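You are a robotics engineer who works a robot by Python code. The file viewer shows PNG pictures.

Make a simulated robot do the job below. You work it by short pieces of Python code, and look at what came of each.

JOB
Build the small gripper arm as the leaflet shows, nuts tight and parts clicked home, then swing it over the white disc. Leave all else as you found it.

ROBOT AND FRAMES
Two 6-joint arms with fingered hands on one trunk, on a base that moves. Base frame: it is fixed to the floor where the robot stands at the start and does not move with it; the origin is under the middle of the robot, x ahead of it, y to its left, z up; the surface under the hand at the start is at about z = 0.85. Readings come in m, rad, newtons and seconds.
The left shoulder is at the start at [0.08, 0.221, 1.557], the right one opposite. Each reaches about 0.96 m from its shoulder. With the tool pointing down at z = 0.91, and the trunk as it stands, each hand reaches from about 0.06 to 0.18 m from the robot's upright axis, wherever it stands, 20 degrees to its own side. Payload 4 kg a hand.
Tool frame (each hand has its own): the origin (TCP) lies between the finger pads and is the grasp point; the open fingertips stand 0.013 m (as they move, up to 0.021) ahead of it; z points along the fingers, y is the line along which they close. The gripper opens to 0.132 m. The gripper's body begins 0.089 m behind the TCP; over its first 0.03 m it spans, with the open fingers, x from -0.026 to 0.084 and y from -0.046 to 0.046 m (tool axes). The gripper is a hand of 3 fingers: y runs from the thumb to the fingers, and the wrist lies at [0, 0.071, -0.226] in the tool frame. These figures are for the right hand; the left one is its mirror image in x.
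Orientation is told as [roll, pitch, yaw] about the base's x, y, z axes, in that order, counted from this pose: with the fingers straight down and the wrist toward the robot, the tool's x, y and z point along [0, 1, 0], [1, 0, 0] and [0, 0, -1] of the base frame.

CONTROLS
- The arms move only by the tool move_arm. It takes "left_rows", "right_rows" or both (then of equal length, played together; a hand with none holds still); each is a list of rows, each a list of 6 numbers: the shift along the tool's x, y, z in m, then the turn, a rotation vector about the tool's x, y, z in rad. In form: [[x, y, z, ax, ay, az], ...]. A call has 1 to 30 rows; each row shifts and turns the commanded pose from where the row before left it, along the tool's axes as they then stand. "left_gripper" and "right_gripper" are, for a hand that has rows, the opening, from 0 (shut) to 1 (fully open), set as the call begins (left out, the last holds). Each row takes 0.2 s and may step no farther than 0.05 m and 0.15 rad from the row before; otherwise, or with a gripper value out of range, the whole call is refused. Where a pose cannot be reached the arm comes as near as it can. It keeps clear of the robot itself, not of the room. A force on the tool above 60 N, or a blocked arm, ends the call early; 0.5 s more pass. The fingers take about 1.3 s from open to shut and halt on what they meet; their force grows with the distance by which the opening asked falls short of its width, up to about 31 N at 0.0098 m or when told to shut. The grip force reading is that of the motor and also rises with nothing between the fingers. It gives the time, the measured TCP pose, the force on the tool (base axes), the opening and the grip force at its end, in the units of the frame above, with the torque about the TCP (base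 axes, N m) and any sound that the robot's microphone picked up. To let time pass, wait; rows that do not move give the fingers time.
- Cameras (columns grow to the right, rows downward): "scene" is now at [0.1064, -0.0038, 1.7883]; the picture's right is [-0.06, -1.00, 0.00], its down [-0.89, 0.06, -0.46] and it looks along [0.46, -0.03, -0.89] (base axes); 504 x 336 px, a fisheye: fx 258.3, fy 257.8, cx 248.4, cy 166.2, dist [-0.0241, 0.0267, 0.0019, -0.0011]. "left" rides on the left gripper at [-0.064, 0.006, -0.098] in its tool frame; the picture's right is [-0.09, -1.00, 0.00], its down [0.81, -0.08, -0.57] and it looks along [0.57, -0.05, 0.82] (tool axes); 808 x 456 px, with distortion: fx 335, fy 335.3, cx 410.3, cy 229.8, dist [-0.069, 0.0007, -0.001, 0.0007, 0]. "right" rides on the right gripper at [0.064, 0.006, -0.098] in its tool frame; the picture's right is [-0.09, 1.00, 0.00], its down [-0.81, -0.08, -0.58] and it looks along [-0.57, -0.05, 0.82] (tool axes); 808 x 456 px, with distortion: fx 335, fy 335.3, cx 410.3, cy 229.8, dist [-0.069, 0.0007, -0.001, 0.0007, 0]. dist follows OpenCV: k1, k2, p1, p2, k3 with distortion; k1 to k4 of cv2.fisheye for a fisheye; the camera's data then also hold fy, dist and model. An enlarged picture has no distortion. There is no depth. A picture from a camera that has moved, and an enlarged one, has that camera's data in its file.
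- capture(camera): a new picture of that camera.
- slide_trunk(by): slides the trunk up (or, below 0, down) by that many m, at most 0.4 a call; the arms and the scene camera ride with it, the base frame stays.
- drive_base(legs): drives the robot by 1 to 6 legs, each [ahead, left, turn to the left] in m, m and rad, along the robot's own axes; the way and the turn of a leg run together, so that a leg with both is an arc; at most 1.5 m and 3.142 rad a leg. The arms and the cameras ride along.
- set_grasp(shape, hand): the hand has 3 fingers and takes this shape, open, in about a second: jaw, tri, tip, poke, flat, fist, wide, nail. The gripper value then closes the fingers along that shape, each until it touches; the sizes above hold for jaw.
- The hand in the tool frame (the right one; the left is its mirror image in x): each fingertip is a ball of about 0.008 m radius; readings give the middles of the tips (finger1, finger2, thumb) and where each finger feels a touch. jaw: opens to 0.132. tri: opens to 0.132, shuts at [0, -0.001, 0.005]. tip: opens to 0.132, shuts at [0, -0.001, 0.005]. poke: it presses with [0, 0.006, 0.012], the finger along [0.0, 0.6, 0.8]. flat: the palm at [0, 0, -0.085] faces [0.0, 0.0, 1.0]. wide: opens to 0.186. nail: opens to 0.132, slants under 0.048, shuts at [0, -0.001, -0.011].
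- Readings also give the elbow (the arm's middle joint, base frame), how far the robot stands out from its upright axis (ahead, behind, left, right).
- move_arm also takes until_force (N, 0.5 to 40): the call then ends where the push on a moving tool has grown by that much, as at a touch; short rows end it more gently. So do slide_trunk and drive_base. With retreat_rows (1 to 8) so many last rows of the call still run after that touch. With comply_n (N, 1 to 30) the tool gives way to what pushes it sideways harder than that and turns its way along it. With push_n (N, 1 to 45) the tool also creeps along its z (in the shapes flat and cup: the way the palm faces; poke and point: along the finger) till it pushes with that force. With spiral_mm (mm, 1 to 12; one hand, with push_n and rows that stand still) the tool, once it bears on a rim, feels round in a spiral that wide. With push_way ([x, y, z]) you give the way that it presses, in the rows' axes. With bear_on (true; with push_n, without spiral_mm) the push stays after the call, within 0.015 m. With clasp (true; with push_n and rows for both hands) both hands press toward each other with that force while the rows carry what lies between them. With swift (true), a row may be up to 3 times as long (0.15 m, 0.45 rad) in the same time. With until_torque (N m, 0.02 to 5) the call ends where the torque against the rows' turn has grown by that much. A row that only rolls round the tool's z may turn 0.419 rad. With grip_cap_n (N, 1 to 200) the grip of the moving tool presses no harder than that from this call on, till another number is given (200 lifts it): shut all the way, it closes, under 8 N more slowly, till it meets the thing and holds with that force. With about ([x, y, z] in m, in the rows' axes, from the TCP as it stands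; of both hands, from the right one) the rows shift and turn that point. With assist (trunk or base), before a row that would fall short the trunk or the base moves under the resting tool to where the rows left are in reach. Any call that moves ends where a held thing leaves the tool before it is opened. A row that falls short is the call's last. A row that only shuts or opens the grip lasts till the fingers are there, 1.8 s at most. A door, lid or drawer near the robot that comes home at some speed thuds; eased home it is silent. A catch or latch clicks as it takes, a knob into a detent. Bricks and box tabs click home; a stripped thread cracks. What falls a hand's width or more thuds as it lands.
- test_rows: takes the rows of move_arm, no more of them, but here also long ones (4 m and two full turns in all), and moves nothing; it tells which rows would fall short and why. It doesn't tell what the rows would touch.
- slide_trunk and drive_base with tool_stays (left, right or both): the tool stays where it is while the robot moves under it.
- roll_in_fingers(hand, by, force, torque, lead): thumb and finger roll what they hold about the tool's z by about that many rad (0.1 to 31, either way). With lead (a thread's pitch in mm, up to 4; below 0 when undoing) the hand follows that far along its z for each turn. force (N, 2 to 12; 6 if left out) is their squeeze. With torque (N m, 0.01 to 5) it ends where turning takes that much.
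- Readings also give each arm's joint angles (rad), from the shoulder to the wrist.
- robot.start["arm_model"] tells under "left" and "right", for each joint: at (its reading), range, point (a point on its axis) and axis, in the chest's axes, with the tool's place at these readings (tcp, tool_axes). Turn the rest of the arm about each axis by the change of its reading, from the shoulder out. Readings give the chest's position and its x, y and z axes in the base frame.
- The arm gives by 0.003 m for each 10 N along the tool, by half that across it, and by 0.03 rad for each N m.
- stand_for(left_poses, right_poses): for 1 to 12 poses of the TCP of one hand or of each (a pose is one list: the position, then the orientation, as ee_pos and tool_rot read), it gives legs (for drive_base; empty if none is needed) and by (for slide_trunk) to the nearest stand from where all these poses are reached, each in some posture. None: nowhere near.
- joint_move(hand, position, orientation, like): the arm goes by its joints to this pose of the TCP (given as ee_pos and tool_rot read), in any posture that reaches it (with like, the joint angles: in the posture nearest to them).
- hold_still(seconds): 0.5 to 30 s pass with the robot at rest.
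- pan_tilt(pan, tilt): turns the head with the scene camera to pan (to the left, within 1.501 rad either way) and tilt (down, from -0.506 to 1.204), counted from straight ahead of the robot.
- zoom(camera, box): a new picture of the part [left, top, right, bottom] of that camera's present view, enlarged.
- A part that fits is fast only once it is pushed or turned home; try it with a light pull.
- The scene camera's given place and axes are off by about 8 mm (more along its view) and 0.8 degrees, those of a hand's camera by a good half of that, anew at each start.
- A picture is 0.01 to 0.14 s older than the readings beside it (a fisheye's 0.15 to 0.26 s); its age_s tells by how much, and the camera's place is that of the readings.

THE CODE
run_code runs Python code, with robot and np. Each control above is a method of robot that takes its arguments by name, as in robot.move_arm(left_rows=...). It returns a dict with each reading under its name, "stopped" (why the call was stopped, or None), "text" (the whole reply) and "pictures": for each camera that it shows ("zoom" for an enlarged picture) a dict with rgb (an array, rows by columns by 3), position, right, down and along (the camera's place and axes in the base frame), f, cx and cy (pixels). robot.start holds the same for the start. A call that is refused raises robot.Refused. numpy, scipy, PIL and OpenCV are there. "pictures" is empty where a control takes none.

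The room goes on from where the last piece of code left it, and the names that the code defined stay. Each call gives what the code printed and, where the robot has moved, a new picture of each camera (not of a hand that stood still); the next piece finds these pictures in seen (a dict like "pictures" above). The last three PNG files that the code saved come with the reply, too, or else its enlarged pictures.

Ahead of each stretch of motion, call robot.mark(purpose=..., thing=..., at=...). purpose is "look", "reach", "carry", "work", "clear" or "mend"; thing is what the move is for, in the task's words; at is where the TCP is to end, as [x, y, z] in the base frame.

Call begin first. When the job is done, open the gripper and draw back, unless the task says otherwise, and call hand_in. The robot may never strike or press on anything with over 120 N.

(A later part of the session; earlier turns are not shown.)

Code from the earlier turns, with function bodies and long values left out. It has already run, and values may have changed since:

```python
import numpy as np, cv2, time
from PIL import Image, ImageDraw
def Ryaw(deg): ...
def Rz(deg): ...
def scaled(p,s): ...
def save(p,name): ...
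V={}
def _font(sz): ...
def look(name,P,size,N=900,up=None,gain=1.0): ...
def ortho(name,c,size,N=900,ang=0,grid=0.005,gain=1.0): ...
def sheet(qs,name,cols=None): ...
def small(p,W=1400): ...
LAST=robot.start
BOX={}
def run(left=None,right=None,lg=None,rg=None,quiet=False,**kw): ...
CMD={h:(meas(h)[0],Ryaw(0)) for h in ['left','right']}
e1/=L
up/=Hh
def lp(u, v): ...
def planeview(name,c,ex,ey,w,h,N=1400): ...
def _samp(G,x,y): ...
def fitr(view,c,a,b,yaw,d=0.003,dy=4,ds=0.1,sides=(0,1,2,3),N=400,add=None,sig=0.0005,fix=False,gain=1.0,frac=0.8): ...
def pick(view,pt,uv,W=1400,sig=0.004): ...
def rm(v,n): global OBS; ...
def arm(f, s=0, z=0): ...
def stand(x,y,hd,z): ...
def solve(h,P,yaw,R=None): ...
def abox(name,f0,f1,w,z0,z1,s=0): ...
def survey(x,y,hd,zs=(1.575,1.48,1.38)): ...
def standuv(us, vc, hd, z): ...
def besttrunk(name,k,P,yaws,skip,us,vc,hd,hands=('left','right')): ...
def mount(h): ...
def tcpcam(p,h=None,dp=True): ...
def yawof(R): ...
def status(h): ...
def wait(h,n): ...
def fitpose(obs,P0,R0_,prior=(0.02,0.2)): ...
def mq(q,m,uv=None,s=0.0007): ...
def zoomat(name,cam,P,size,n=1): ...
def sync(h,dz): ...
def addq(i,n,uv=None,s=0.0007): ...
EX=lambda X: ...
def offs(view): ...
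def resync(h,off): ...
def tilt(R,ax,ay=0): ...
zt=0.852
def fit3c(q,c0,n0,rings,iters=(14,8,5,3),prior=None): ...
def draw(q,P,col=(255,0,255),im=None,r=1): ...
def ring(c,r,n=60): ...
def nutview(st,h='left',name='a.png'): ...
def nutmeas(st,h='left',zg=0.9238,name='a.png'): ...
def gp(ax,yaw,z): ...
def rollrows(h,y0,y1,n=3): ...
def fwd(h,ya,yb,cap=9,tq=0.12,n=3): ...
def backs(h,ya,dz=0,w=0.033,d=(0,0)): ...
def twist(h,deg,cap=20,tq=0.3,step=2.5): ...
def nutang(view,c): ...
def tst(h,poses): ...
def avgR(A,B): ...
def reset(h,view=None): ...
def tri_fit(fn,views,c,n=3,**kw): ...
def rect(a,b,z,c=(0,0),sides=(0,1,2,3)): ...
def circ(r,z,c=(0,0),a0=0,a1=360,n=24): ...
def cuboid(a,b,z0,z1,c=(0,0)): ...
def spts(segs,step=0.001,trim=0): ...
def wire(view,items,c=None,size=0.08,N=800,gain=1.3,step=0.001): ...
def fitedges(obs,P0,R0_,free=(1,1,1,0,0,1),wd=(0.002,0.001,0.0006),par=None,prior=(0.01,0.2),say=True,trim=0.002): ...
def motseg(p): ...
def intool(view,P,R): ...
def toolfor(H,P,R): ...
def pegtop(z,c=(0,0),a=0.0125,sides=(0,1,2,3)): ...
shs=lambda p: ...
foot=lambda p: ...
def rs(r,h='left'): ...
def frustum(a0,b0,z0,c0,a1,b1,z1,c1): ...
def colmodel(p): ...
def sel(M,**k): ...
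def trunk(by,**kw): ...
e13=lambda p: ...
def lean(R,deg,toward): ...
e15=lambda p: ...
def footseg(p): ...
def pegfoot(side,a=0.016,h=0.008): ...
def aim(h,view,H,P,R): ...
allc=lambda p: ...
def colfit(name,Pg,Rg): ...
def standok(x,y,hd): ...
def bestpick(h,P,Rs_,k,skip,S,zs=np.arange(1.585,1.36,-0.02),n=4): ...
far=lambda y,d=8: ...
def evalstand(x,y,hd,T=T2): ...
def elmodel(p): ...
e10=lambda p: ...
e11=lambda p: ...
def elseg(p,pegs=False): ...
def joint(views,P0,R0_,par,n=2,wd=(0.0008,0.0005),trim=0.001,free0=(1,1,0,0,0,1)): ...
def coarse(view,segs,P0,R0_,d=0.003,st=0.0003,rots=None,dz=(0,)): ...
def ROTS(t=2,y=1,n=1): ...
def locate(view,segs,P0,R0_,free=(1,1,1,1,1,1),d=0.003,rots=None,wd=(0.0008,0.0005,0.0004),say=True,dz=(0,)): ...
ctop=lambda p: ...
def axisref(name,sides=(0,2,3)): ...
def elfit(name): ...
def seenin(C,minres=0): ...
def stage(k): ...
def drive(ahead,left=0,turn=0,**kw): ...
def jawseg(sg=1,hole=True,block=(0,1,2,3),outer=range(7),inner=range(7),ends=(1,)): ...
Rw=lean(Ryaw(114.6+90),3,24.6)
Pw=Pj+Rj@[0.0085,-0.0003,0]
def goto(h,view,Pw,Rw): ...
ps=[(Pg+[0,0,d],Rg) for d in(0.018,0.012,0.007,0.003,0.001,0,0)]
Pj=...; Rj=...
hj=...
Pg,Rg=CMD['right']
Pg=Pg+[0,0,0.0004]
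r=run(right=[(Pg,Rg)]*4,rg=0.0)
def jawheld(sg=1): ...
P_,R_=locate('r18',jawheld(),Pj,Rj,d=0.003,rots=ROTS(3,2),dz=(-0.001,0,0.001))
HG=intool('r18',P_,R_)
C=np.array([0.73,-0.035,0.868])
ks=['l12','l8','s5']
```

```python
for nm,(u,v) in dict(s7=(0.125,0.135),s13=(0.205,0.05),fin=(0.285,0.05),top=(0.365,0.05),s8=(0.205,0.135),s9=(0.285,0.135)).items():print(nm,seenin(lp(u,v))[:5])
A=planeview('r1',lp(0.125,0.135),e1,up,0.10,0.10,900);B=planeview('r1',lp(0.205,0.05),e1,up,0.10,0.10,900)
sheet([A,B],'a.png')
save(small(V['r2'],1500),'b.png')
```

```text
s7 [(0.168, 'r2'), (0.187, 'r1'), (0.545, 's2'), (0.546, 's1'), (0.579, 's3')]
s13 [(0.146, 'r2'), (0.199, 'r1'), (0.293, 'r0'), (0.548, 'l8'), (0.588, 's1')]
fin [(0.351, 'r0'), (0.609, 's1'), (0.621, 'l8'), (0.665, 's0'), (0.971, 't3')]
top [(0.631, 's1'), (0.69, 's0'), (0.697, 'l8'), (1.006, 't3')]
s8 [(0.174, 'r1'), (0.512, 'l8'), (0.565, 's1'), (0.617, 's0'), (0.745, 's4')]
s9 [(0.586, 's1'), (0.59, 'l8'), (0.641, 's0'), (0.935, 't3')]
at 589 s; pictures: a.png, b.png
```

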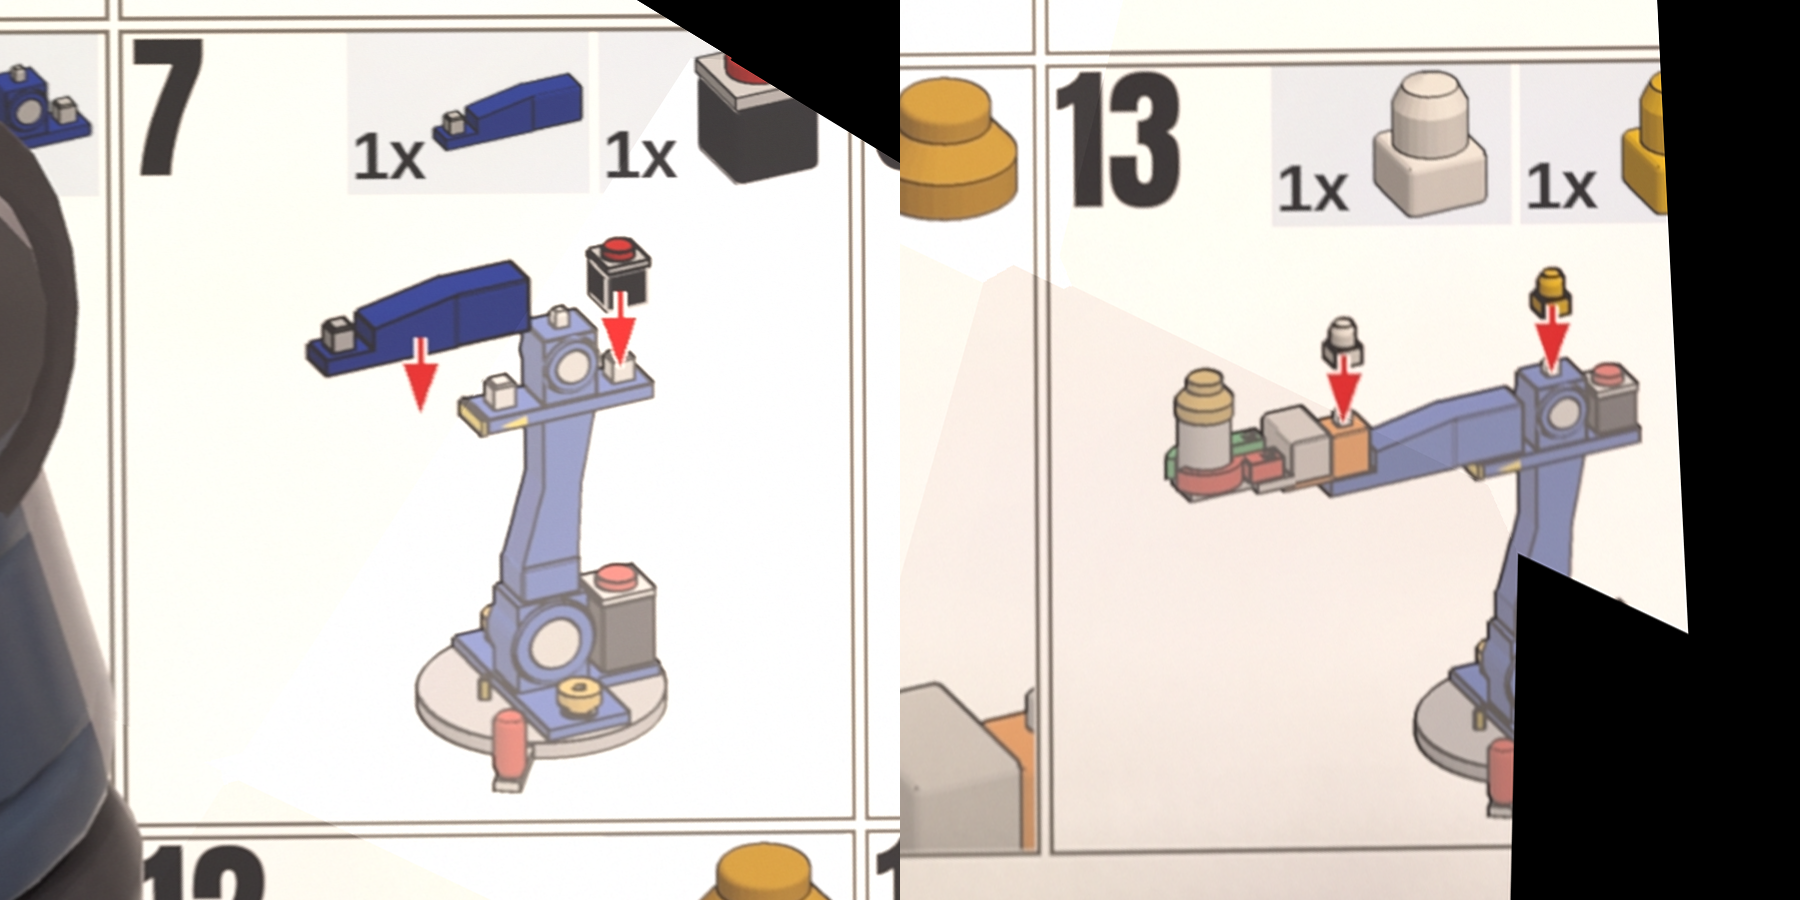

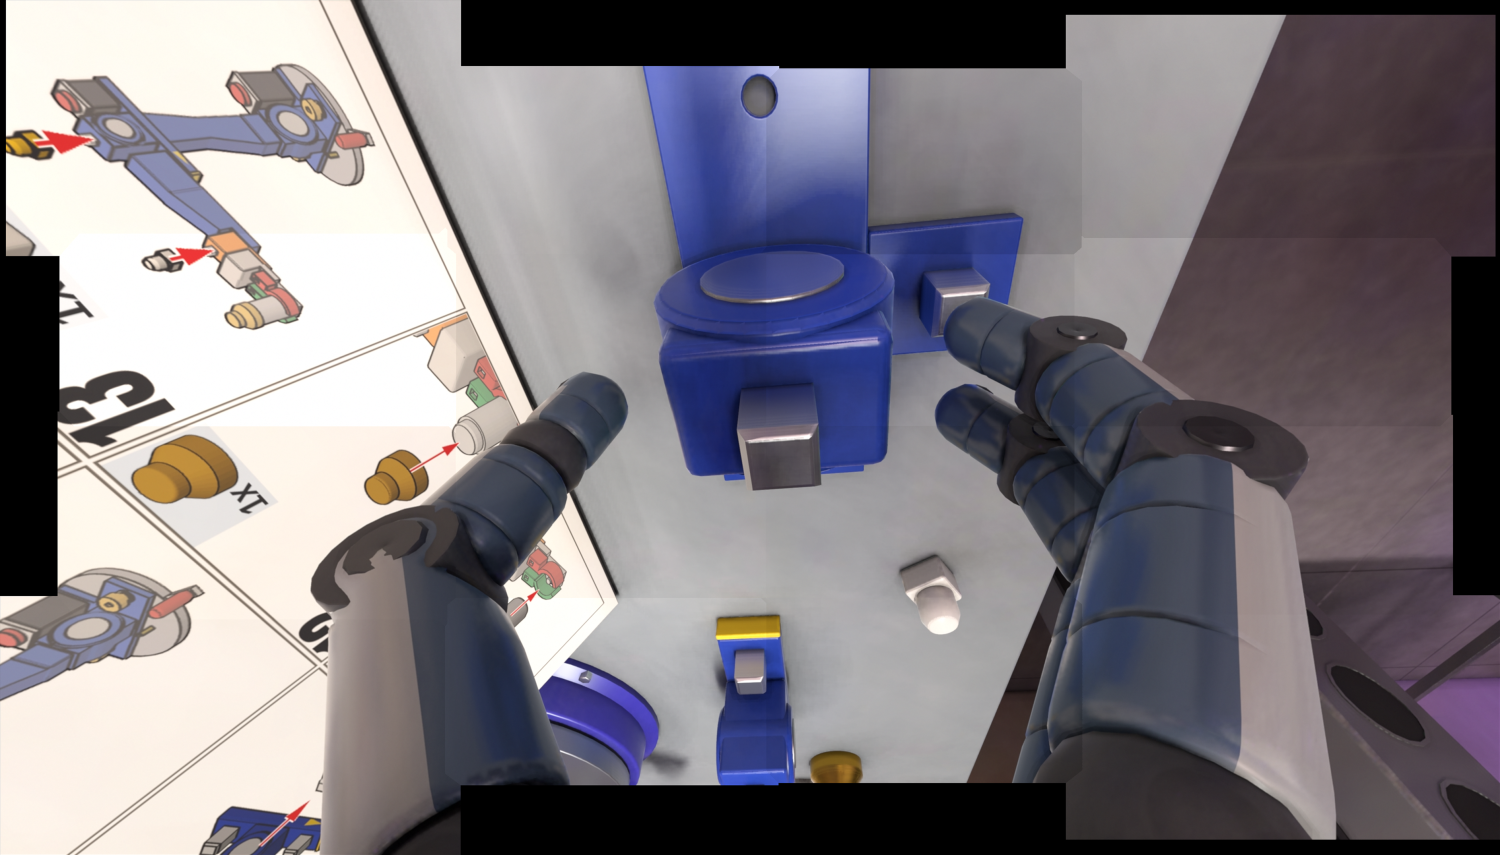

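```python
def gridded(im,st=100):
    I=Image.fromarray(im);D=ImageDraw.Draw(I,'RGBA')
    for x in range(0,im.shape[1],st):D.line([(x,0),(x,im.shape[0])],fill=(0,160,0,70));D.text((x+2,2),str(x),fill=(0,100,0,255),font=_font(14))
    for y in range(0,im.shape[0],st):D.line([(0,y),(im.shape[1],y)],fill=(0,160,0,70));D.text((2,y+2),str(y),fill=(0,100,0,255),font=_font(14))
    return np.asarray(I)
L7=planeview('r1',lp(0.125+0.0035,0.135+0.012),e1,up,0.044,0.028,1760);save(gridded(L7),'a.png')
def foreseg(p,v):
    L1,W,H,xp,hp=p   # origin: middle of the back end's lower edge
    top=rect(L1,W,H-0.0007,(L1/2,0));peg=pegtop(hp,(xp,0),0.012)
    if v=='l12':return [top[1],top[2],((0.002,-W/2,0.0008),(L1-0.002,-W/2,0.0008))]+peg
    if v=='l8':return [top[1],top[3],((0,-W/2+.003,0.0008),(0,W/2-.003,0.0008))]+peg
    return [top[1],top[2],((0.002,-W/2,0.0008),(L1-0.002,-W/2,0.0008))]+peg
ZT=0.850;Rf=Rz(-72.3);Pf=np.r_[C[:2],ZT]+Rz(-72)@[-0.0752,-0.0003,0];pf=np.array([0.055,0.031,0.0385,0.136,0.026])
sheet([wire(k,[(foreseg(pf,k),Pf,Rf)],size=0.17,N=650) for k in('l12','l8','r0')],'b.png')
```

```text
at 589 s; pictures: a.png, b.png
```

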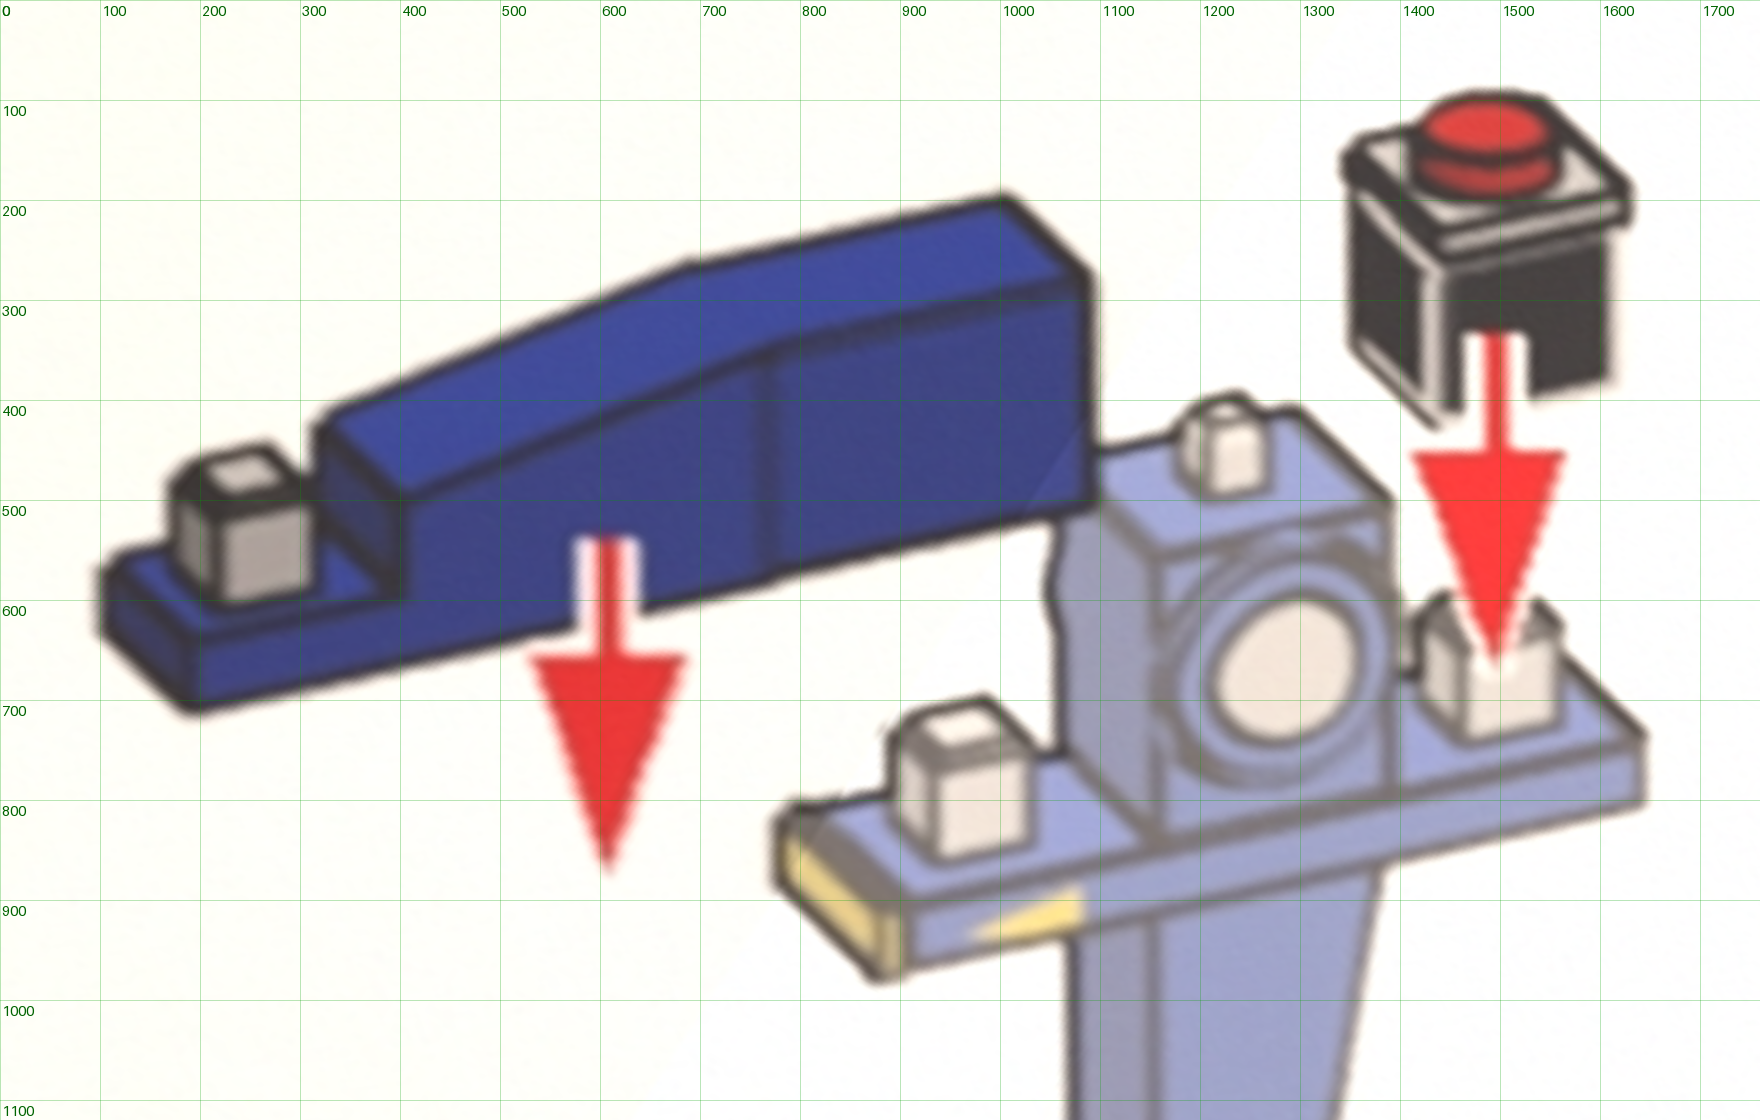

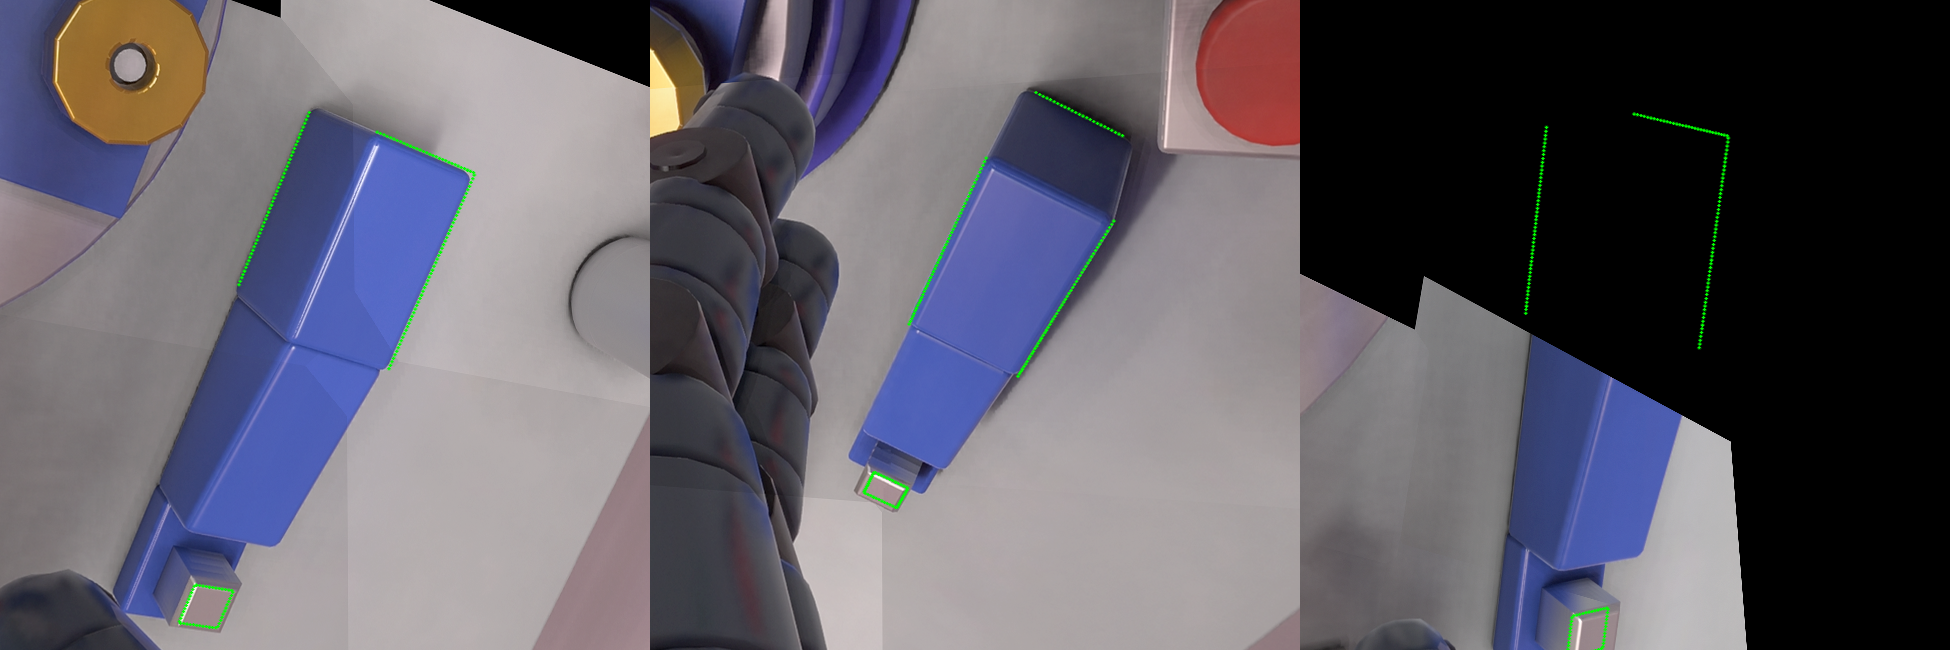

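```python
import inspect, glob
import types
g=globals()
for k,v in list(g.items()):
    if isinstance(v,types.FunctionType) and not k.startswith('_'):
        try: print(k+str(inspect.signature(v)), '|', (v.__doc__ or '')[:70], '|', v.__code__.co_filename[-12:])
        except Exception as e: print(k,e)
print(BOX)
print(CMD)
```

```text
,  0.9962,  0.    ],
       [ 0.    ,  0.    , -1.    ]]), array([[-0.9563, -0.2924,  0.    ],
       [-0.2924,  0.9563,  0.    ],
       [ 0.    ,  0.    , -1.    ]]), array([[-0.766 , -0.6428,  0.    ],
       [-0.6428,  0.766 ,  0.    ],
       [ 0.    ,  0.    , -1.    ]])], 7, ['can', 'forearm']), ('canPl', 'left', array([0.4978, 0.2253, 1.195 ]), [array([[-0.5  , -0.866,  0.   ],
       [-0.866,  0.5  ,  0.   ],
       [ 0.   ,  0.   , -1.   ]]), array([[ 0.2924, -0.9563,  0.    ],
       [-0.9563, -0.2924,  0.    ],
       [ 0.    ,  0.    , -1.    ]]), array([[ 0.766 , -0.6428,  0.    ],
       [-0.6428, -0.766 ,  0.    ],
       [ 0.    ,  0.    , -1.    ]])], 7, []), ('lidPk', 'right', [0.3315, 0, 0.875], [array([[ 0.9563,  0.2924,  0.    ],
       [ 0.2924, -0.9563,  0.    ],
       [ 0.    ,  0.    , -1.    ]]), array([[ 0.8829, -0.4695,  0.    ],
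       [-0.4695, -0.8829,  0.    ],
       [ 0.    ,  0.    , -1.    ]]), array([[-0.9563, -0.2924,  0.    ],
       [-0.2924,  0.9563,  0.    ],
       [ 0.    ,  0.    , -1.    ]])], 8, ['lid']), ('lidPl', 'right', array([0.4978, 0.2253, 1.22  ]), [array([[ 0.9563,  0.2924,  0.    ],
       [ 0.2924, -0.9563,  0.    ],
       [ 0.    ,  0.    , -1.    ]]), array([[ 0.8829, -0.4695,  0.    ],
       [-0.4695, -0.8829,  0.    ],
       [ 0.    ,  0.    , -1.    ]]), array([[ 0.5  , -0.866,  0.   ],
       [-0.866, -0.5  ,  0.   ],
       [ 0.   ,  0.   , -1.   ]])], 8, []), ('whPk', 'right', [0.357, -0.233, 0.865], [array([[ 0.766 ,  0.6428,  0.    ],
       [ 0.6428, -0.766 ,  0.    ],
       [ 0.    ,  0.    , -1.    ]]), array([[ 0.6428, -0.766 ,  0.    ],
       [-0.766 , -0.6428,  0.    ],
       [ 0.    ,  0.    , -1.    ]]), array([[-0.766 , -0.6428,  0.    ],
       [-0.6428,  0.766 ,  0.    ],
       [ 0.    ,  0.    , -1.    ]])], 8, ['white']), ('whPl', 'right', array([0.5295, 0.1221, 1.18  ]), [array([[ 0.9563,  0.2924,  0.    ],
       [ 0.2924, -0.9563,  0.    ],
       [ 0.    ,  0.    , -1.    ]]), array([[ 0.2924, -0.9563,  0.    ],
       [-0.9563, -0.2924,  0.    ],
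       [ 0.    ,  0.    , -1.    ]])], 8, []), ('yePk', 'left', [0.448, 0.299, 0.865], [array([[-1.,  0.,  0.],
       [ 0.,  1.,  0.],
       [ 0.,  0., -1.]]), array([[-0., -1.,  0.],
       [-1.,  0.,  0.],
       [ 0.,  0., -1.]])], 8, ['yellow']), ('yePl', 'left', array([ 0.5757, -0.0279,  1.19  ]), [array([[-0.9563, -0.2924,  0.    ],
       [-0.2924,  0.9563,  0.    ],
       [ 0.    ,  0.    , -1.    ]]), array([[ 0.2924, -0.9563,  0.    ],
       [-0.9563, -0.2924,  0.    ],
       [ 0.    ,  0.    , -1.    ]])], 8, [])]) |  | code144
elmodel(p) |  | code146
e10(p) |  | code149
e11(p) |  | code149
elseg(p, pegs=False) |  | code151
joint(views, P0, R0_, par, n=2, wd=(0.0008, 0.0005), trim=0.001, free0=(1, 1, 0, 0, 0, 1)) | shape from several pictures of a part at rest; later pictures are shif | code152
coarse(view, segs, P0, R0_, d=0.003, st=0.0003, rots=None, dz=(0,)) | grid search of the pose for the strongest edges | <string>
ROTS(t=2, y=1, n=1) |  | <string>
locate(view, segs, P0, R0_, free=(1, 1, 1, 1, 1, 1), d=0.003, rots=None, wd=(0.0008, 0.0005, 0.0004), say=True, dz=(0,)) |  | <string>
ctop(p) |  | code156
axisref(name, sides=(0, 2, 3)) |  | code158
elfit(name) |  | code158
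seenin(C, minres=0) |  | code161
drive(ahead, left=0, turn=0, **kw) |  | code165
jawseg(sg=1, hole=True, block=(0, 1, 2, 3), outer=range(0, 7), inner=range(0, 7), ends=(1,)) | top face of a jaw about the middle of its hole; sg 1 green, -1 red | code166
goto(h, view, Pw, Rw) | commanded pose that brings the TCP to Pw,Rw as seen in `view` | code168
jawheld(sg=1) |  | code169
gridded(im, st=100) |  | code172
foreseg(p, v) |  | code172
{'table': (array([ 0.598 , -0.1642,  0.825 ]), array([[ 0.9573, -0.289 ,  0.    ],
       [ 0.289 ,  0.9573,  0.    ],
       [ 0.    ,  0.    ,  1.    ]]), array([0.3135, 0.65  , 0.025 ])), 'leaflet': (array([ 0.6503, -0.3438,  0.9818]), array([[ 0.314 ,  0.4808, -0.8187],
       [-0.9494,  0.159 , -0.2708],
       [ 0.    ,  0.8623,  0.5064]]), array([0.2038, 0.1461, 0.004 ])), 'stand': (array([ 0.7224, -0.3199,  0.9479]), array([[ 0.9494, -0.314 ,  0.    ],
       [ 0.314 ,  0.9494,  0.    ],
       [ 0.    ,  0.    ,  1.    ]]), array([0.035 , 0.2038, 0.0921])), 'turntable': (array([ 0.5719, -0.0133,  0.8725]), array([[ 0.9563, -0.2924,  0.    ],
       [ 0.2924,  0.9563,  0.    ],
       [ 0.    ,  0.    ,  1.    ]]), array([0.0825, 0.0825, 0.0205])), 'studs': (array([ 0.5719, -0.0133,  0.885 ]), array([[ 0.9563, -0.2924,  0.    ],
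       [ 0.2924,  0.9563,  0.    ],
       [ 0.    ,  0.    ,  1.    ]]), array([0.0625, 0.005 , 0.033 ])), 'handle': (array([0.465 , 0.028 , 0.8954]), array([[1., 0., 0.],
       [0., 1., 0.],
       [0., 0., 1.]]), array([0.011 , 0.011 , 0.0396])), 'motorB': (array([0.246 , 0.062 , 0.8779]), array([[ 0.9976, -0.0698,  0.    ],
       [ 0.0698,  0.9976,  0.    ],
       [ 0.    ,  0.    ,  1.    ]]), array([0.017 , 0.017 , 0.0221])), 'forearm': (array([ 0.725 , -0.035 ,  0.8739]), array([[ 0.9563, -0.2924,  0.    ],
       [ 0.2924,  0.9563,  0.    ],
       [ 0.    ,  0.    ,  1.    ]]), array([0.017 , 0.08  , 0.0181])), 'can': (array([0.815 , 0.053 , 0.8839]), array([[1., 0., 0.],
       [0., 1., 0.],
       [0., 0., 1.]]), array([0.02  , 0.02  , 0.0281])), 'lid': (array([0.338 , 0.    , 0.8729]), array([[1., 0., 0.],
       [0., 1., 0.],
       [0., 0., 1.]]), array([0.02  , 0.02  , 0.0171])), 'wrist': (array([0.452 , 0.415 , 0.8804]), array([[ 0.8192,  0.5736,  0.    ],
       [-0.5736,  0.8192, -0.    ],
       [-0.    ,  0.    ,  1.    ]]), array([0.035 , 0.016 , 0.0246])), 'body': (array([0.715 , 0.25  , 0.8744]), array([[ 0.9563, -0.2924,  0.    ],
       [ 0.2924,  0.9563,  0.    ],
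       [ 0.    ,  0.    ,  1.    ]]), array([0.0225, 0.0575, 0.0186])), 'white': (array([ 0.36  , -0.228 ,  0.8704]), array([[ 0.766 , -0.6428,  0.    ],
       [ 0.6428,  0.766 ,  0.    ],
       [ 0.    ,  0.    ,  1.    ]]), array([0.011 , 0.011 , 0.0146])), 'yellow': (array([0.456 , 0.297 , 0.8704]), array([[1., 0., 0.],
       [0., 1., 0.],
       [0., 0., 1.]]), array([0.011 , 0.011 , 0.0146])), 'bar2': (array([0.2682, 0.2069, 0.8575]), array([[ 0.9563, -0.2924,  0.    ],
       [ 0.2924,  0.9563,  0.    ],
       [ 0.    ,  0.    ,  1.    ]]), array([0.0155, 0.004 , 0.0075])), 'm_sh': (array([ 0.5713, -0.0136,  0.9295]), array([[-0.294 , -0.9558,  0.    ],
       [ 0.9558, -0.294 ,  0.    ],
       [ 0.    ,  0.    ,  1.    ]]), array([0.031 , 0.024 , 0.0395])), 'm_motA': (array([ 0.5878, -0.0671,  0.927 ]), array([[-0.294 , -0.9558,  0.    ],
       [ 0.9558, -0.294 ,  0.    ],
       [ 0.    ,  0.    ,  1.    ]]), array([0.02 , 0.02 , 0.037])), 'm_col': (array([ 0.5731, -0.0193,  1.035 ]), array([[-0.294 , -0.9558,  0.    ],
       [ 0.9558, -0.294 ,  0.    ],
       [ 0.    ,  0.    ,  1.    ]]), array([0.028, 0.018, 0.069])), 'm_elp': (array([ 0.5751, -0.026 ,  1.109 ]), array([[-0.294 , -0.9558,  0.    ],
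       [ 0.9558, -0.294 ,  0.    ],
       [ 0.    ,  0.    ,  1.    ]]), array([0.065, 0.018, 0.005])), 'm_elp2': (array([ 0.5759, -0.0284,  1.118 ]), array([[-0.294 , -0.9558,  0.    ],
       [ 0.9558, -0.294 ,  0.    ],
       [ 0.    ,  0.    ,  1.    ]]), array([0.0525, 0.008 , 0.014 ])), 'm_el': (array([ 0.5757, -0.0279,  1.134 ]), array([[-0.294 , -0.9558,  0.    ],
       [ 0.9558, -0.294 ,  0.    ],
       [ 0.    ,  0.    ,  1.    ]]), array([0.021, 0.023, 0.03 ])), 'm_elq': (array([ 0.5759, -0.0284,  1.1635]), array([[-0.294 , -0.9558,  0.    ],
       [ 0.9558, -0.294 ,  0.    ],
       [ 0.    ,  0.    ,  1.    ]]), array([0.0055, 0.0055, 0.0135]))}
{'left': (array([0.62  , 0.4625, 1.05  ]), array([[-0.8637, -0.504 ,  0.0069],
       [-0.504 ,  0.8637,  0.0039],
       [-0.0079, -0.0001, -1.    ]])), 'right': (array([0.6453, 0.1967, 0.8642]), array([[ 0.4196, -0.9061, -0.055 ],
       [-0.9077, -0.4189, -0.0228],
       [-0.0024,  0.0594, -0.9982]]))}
at 589 s; pictures: none, as the robot has not moved
```

```python
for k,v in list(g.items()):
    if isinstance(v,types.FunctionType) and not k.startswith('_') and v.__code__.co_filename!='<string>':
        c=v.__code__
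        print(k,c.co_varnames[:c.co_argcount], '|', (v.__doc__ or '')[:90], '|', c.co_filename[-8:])
import linecache
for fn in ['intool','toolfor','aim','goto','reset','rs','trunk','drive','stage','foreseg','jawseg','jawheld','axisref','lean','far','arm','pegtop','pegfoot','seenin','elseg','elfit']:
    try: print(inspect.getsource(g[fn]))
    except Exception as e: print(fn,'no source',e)
p=robot.capture(camera='scene')['pictures']['scene']; save(scaled(p,2.5),'a.png')
```

```text
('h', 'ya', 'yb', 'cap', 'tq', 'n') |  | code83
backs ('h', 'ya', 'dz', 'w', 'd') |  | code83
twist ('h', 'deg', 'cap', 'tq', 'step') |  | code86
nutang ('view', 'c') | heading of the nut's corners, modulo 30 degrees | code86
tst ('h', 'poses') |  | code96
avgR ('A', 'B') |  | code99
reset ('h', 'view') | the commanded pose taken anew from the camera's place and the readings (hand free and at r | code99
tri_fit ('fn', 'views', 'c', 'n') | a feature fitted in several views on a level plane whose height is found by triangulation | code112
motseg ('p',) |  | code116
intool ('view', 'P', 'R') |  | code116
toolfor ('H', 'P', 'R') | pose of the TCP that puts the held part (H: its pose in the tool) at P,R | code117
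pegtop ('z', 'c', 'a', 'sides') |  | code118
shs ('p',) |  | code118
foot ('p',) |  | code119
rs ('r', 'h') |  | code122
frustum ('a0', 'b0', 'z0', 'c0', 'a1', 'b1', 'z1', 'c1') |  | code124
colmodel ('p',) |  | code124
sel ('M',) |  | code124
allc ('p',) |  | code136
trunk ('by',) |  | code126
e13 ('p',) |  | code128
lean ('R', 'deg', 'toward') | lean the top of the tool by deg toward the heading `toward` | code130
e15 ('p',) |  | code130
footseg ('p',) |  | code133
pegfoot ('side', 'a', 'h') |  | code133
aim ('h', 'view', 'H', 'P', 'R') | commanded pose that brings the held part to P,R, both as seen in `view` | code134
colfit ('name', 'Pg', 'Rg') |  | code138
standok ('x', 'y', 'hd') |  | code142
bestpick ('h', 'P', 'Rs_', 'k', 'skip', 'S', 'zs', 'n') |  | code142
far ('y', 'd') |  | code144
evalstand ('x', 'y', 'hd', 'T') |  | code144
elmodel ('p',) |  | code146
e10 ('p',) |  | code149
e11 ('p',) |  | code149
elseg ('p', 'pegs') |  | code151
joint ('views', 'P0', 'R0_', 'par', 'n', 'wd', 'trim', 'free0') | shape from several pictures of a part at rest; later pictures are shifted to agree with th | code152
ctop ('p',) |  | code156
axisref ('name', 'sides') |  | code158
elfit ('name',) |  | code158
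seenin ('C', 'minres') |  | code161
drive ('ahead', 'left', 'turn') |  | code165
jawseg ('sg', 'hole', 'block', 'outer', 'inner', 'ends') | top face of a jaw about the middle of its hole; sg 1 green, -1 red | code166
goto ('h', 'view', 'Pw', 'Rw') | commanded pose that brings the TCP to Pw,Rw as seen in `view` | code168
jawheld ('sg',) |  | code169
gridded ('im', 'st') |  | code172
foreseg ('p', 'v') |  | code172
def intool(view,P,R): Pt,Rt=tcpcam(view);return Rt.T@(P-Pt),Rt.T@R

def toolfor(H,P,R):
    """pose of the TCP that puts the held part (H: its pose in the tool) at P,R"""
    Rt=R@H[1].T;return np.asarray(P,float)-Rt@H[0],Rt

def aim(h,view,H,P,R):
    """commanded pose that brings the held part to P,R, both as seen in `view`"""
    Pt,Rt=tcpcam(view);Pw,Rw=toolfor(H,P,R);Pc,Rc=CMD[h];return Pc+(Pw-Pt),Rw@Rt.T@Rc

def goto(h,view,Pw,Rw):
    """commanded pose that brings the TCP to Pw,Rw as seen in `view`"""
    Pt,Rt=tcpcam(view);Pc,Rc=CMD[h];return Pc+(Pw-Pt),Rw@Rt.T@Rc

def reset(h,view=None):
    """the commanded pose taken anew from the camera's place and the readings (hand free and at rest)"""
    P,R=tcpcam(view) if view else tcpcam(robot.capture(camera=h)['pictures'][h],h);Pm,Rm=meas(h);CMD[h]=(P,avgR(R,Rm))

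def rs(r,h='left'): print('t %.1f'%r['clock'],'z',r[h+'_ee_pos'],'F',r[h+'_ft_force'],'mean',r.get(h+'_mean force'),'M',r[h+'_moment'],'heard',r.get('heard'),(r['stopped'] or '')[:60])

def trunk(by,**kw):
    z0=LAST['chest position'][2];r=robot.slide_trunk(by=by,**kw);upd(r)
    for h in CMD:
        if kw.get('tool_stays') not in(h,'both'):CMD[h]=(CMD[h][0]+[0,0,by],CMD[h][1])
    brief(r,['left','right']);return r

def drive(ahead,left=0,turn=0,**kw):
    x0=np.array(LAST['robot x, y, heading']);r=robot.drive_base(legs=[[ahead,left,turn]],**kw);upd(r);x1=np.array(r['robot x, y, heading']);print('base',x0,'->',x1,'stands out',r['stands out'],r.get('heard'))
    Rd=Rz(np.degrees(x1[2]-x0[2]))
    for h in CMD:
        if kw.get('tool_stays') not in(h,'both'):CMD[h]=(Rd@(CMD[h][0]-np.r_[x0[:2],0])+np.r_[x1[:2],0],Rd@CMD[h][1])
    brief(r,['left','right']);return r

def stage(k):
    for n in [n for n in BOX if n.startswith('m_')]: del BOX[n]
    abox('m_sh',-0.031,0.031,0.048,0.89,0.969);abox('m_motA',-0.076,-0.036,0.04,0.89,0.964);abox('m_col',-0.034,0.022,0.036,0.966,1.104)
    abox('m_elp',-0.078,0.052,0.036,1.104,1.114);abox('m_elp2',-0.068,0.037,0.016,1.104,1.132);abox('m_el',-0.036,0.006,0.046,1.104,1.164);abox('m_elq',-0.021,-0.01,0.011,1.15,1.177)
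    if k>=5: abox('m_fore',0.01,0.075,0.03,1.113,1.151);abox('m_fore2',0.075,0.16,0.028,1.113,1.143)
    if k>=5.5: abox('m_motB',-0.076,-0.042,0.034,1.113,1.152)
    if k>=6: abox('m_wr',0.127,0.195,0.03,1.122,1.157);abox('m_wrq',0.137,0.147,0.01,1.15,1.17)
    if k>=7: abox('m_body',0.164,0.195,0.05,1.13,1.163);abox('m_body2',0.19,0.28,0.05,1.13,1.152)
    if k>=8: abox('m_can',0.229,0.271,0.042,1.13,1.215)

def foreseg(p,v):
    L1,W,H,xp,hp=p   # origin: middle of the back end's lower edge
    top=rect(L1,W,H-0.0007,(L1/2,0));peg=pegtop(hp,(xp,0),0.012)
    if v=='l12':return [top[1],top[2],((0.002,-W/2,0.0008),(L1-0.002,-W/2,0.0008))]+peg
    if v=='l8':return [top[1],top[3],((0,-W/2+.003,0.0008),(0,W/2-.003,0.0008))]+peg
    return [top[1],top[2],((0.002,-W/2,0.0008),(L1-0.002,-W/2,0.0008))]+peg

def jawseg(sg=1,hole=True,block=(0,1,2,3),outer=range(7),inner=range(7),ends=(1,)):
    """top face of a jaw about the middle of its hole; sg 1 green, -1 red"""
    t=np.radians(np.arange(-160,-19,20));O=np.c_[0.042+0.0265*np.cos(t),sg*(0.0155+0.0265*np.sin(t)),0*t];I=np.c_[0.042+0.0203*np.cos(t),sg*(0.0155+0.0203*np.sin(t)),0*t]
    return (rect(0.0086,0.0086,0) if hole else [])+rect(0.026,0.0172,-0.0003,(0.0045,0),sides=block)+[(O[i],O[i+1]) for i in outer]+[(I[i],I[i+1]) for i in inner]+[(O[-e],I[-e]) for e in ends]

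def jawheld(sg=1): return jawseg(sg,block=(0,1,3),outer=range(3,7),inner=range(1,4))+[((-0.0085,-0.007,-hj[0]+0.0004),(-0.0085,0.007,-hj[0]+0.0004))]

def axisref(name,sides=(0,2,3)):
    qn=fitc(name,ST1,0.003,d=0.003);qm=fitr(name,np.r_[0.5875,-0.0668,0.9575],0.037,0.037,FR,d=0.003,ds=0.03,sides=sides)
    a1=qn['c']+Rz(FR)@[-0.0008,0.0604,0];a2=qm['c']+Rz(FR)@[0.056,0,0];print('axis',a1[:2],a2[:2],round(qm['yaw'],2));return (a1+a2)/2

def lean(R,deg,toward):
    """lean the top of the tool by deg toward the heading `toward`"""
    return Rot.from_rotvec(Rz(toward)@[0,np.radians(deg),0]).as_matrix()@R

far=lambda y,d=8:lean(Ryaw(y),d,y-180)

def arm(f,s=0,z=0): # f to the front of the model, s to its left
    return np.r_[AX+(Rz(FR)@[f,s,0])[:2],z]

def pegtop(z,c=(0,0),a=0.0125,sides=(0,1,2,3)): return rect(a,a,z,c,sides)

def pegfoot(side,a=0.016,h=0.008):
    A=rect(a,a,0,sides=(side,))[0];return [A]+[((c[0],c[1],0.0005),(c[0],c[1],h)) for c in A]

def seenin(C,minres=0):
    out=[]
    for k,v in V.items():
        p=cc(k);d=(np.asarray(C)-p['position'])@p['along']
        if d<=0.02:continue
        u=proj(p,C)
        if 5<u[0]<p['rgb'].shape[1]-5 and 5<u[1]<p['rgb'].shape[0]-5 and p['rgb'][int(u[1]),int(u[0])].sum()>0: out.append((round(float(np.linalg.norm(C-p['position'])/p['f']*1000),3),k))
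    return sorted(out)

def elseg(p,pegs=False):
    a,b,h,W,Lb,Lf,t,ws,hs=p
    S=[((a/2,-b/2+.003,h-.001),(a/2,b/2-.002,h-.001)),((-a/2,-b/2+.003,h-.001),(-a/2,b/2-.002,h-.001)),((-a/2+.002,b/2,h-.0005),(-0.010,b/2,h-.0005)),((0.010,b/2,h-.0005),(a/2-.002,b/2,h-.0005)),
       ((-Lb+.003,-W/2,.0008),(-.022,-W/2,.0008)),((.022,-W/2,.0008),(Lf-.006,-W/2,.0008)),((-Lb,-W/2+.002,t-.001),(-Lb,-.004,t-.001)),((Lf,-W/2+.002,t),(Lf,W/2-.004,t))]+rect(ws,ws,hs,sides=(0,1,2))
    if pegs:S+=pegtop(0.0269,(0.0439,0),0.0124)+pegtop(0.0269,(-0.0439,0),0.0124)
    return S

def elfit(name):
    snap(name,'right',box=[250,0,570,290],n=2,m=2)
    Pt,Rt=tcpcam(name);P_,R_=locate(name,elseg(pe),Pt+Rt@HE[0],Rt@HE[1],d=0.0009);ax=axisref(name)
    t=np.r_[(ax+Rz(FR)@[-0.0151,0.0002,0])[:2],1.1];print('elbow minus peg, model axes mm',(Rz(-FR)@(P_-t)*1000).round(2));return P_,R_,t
at 589 s; pictures: a.png
```

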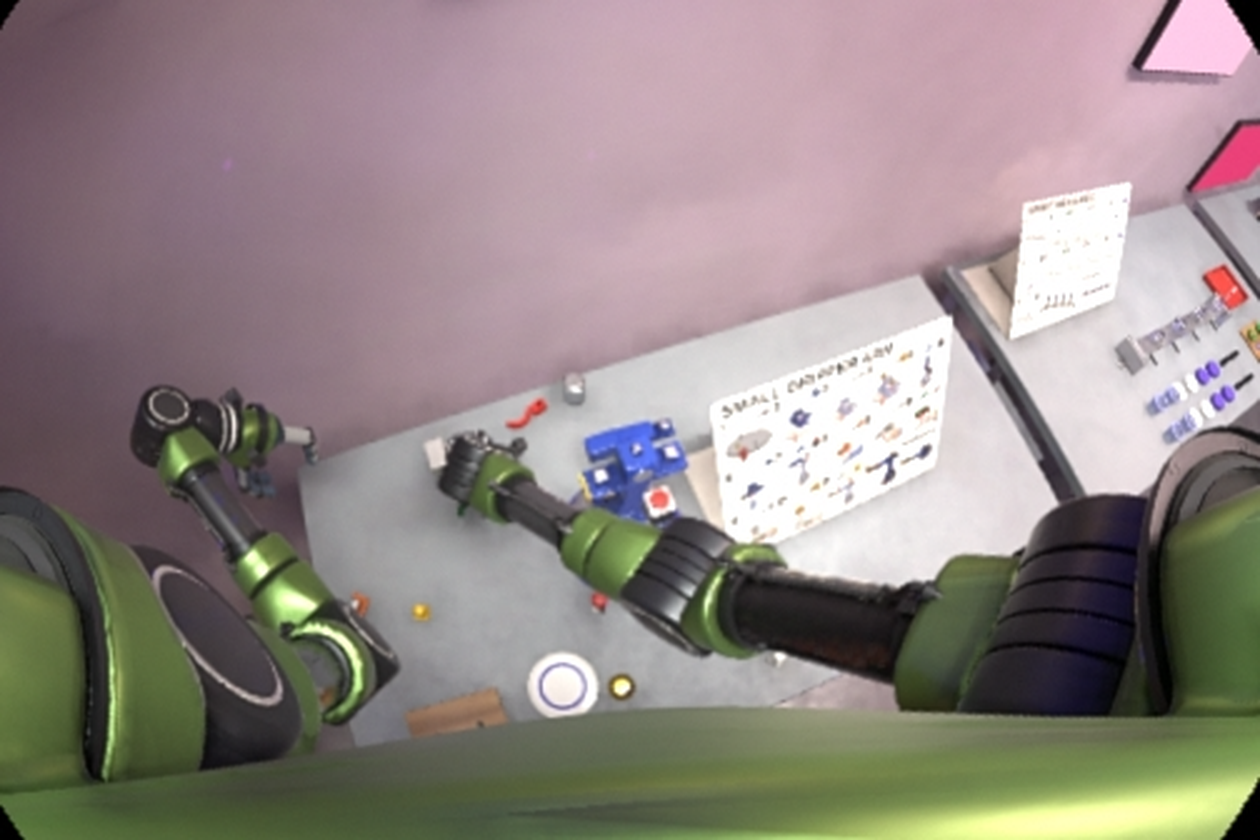

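```python
print(list(V.keys()))
print(sorted(glob.glob('*.png'))[:80])
p=robot.capture(camera='right')['pictures']['right']; save(scaled(p,1.6),'a.png')
p=robot.capture(camera='left')['pictures']['left']; save(scaled(p,1.6),'b.png')
print({k:v for k,v in LAST.items() if k not in('pictures','text','arm_model')})
```

```text
['s0', 'l0', 'r0', 's1', 'r1', 'l1', 'r2', 'r3', 's2', 't1', 't2', 'r4', 'r5', 's3', 'l2', 'l3', 'r6', 'r7', 'l4', 'l5', 'l6', 'l7', 'l8', 's4', 'l9', 'l10', 'l11', 'l12', 'r8', 'l13', 's5', 'l14', 'l15', 'l16', 'l17', 'l18', 'r9', 't3', 'l19', 'l20', 'l21', 'r10', 'l22', 'r11', 'r12', 'r13', 'r14', 'r15', 's6', 'r16', 'r17', 'r18']
['a.png', 'b.png', 'c.png', 'z1.png', 'z2.png', 'z3.png']
{'stopped': None, 'clock': 588.7, 'left_ee_pos': [0.6168, 0.4596, 1.0503], 'left_tool_rot': [-0.007, 0.002, 2.1], 'left_ft_force': [-0.2, 0.3, -0.8], 'left_mean force': [0.05, 0.19, -0.09], 'left_moment': [0.0, -0.02, 0.01], 'left_width': 0.0612, 'left_finger_force': 0.0, 'left_shape': 'jaw', 'left_fingertips': [[-0.0122, 0.0393, 0.0055], [0.0117, 0.0392, 0.0055], [0.0002, -0.0405, 0.0046]], 'left_joint angles': [0.771, 0.138, 0.0, 1.731, 0.738, -1.948, 1.574], 'left_elbow': [0.3326, 0.2829, 1.2111], 'right_ee_pos': [0.6421, 0.1962, 0.8655], 'right_tool_rot': [-0.001, -0.054, -2.71], 'right_ft_force': [0.2, -0.9, 0.5], 'right_mean force': [0.18, 0.1, 0.29], 'right_moment': [0.03, -0.01, -0.03], 'right_width': 0.0159, 'right_finger_force': 30.9, 'right_shape': 'jaw', 'right_fingertips': [[0.0118, 0.0138, 0.0056], [-0.0118, 0.0135, 0.0047], [-0.0002, -0.0134, 0.0021]], 'right_touch': [[0.0114, 0.0096, 0.0051], [-0.013, 0.0087, 0.0037], [0.0001, -0.0097, 0.0037]], 'right_joint angles': [-0.89, 0.454, 0.0, 0.735, -0.457, -0.648, -2.388], 'right_elbow': [0.396, -0.0663,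 1.2588], "right joints allow a turn about the tool's z of": [0.524, -0.175], 'trunk travel left (down, up)': [-0.831, 0.009], 'robot x, y, heading': [0.1912, 0.0002, -0.004], 'stands out': [0.513, 0.29, 0.587, 0.319], 'chest position': [0.195, 0.0031, 1.5781], 'chest axes': [[1.0, 0.0016, -0.0019], [-0.0016, 1.0, -0.0016], [0.0019, 0.0016, 1.0]], 'head pan, tilt': [-0.063, 1.091]}
at 589 s; pictures: a.png, b.png
```

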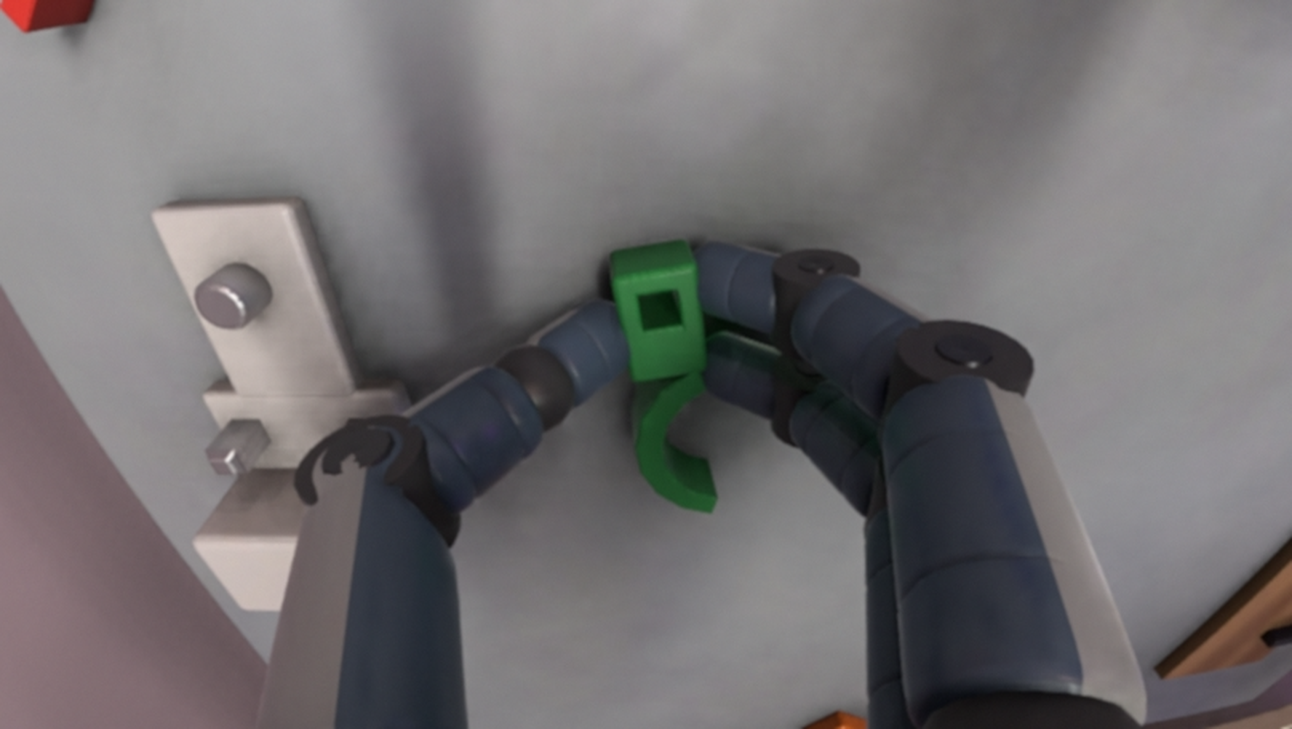

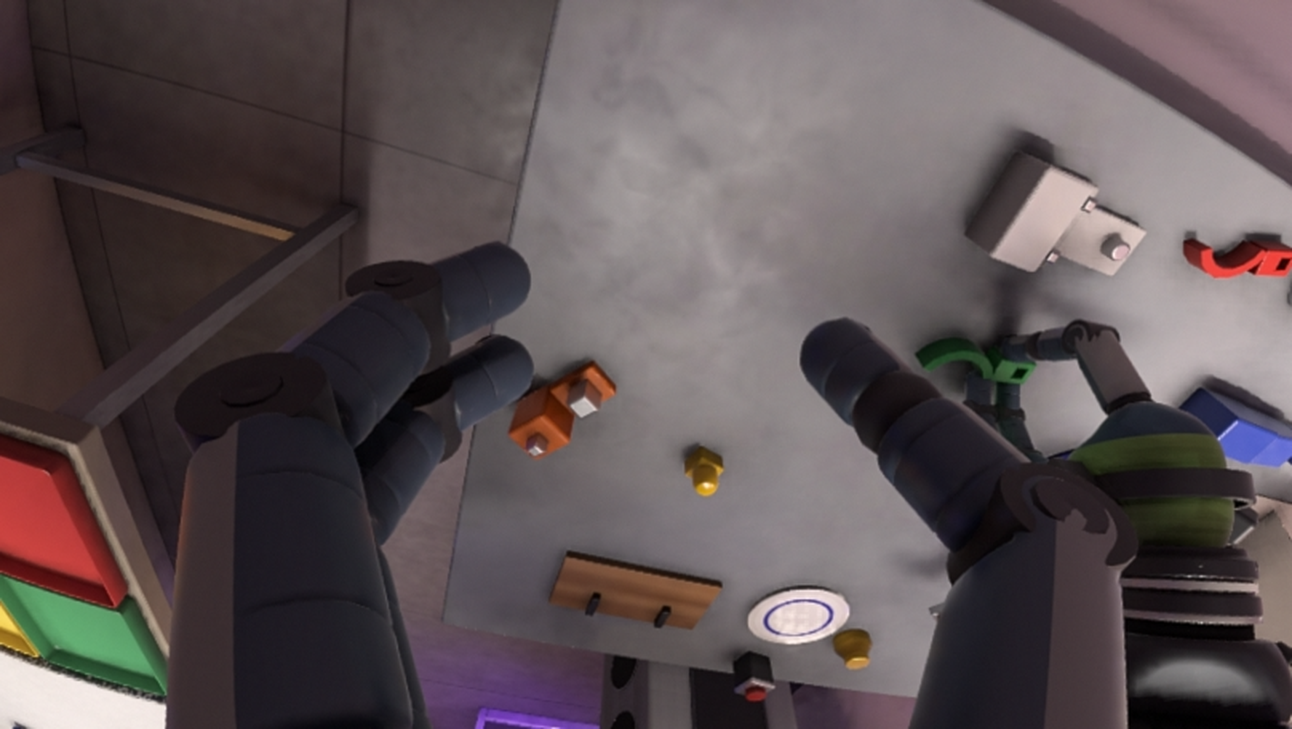

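```python
c=BOX['leaflet'][0]; print(seenin(c)[:8]); print(e1,up,zt)
best=seenin(c)[0][1]
im=planeview(best,lp(0.203,0.146),e1,up,0.44,0.32,1600); save(im,'a.png')
```

```text
[(0.171, 'r1'), (0.56, 's1'), (0.612, 's0'), (0.739, 's4'), (0.741, 's5'), (0.745, 's6'), (0.894, 't3')]
[ 0.314  -0.9494  0.    ] [0.4808 0.159  0.8623] 0.852
at 589 s; pictures: a.png
```

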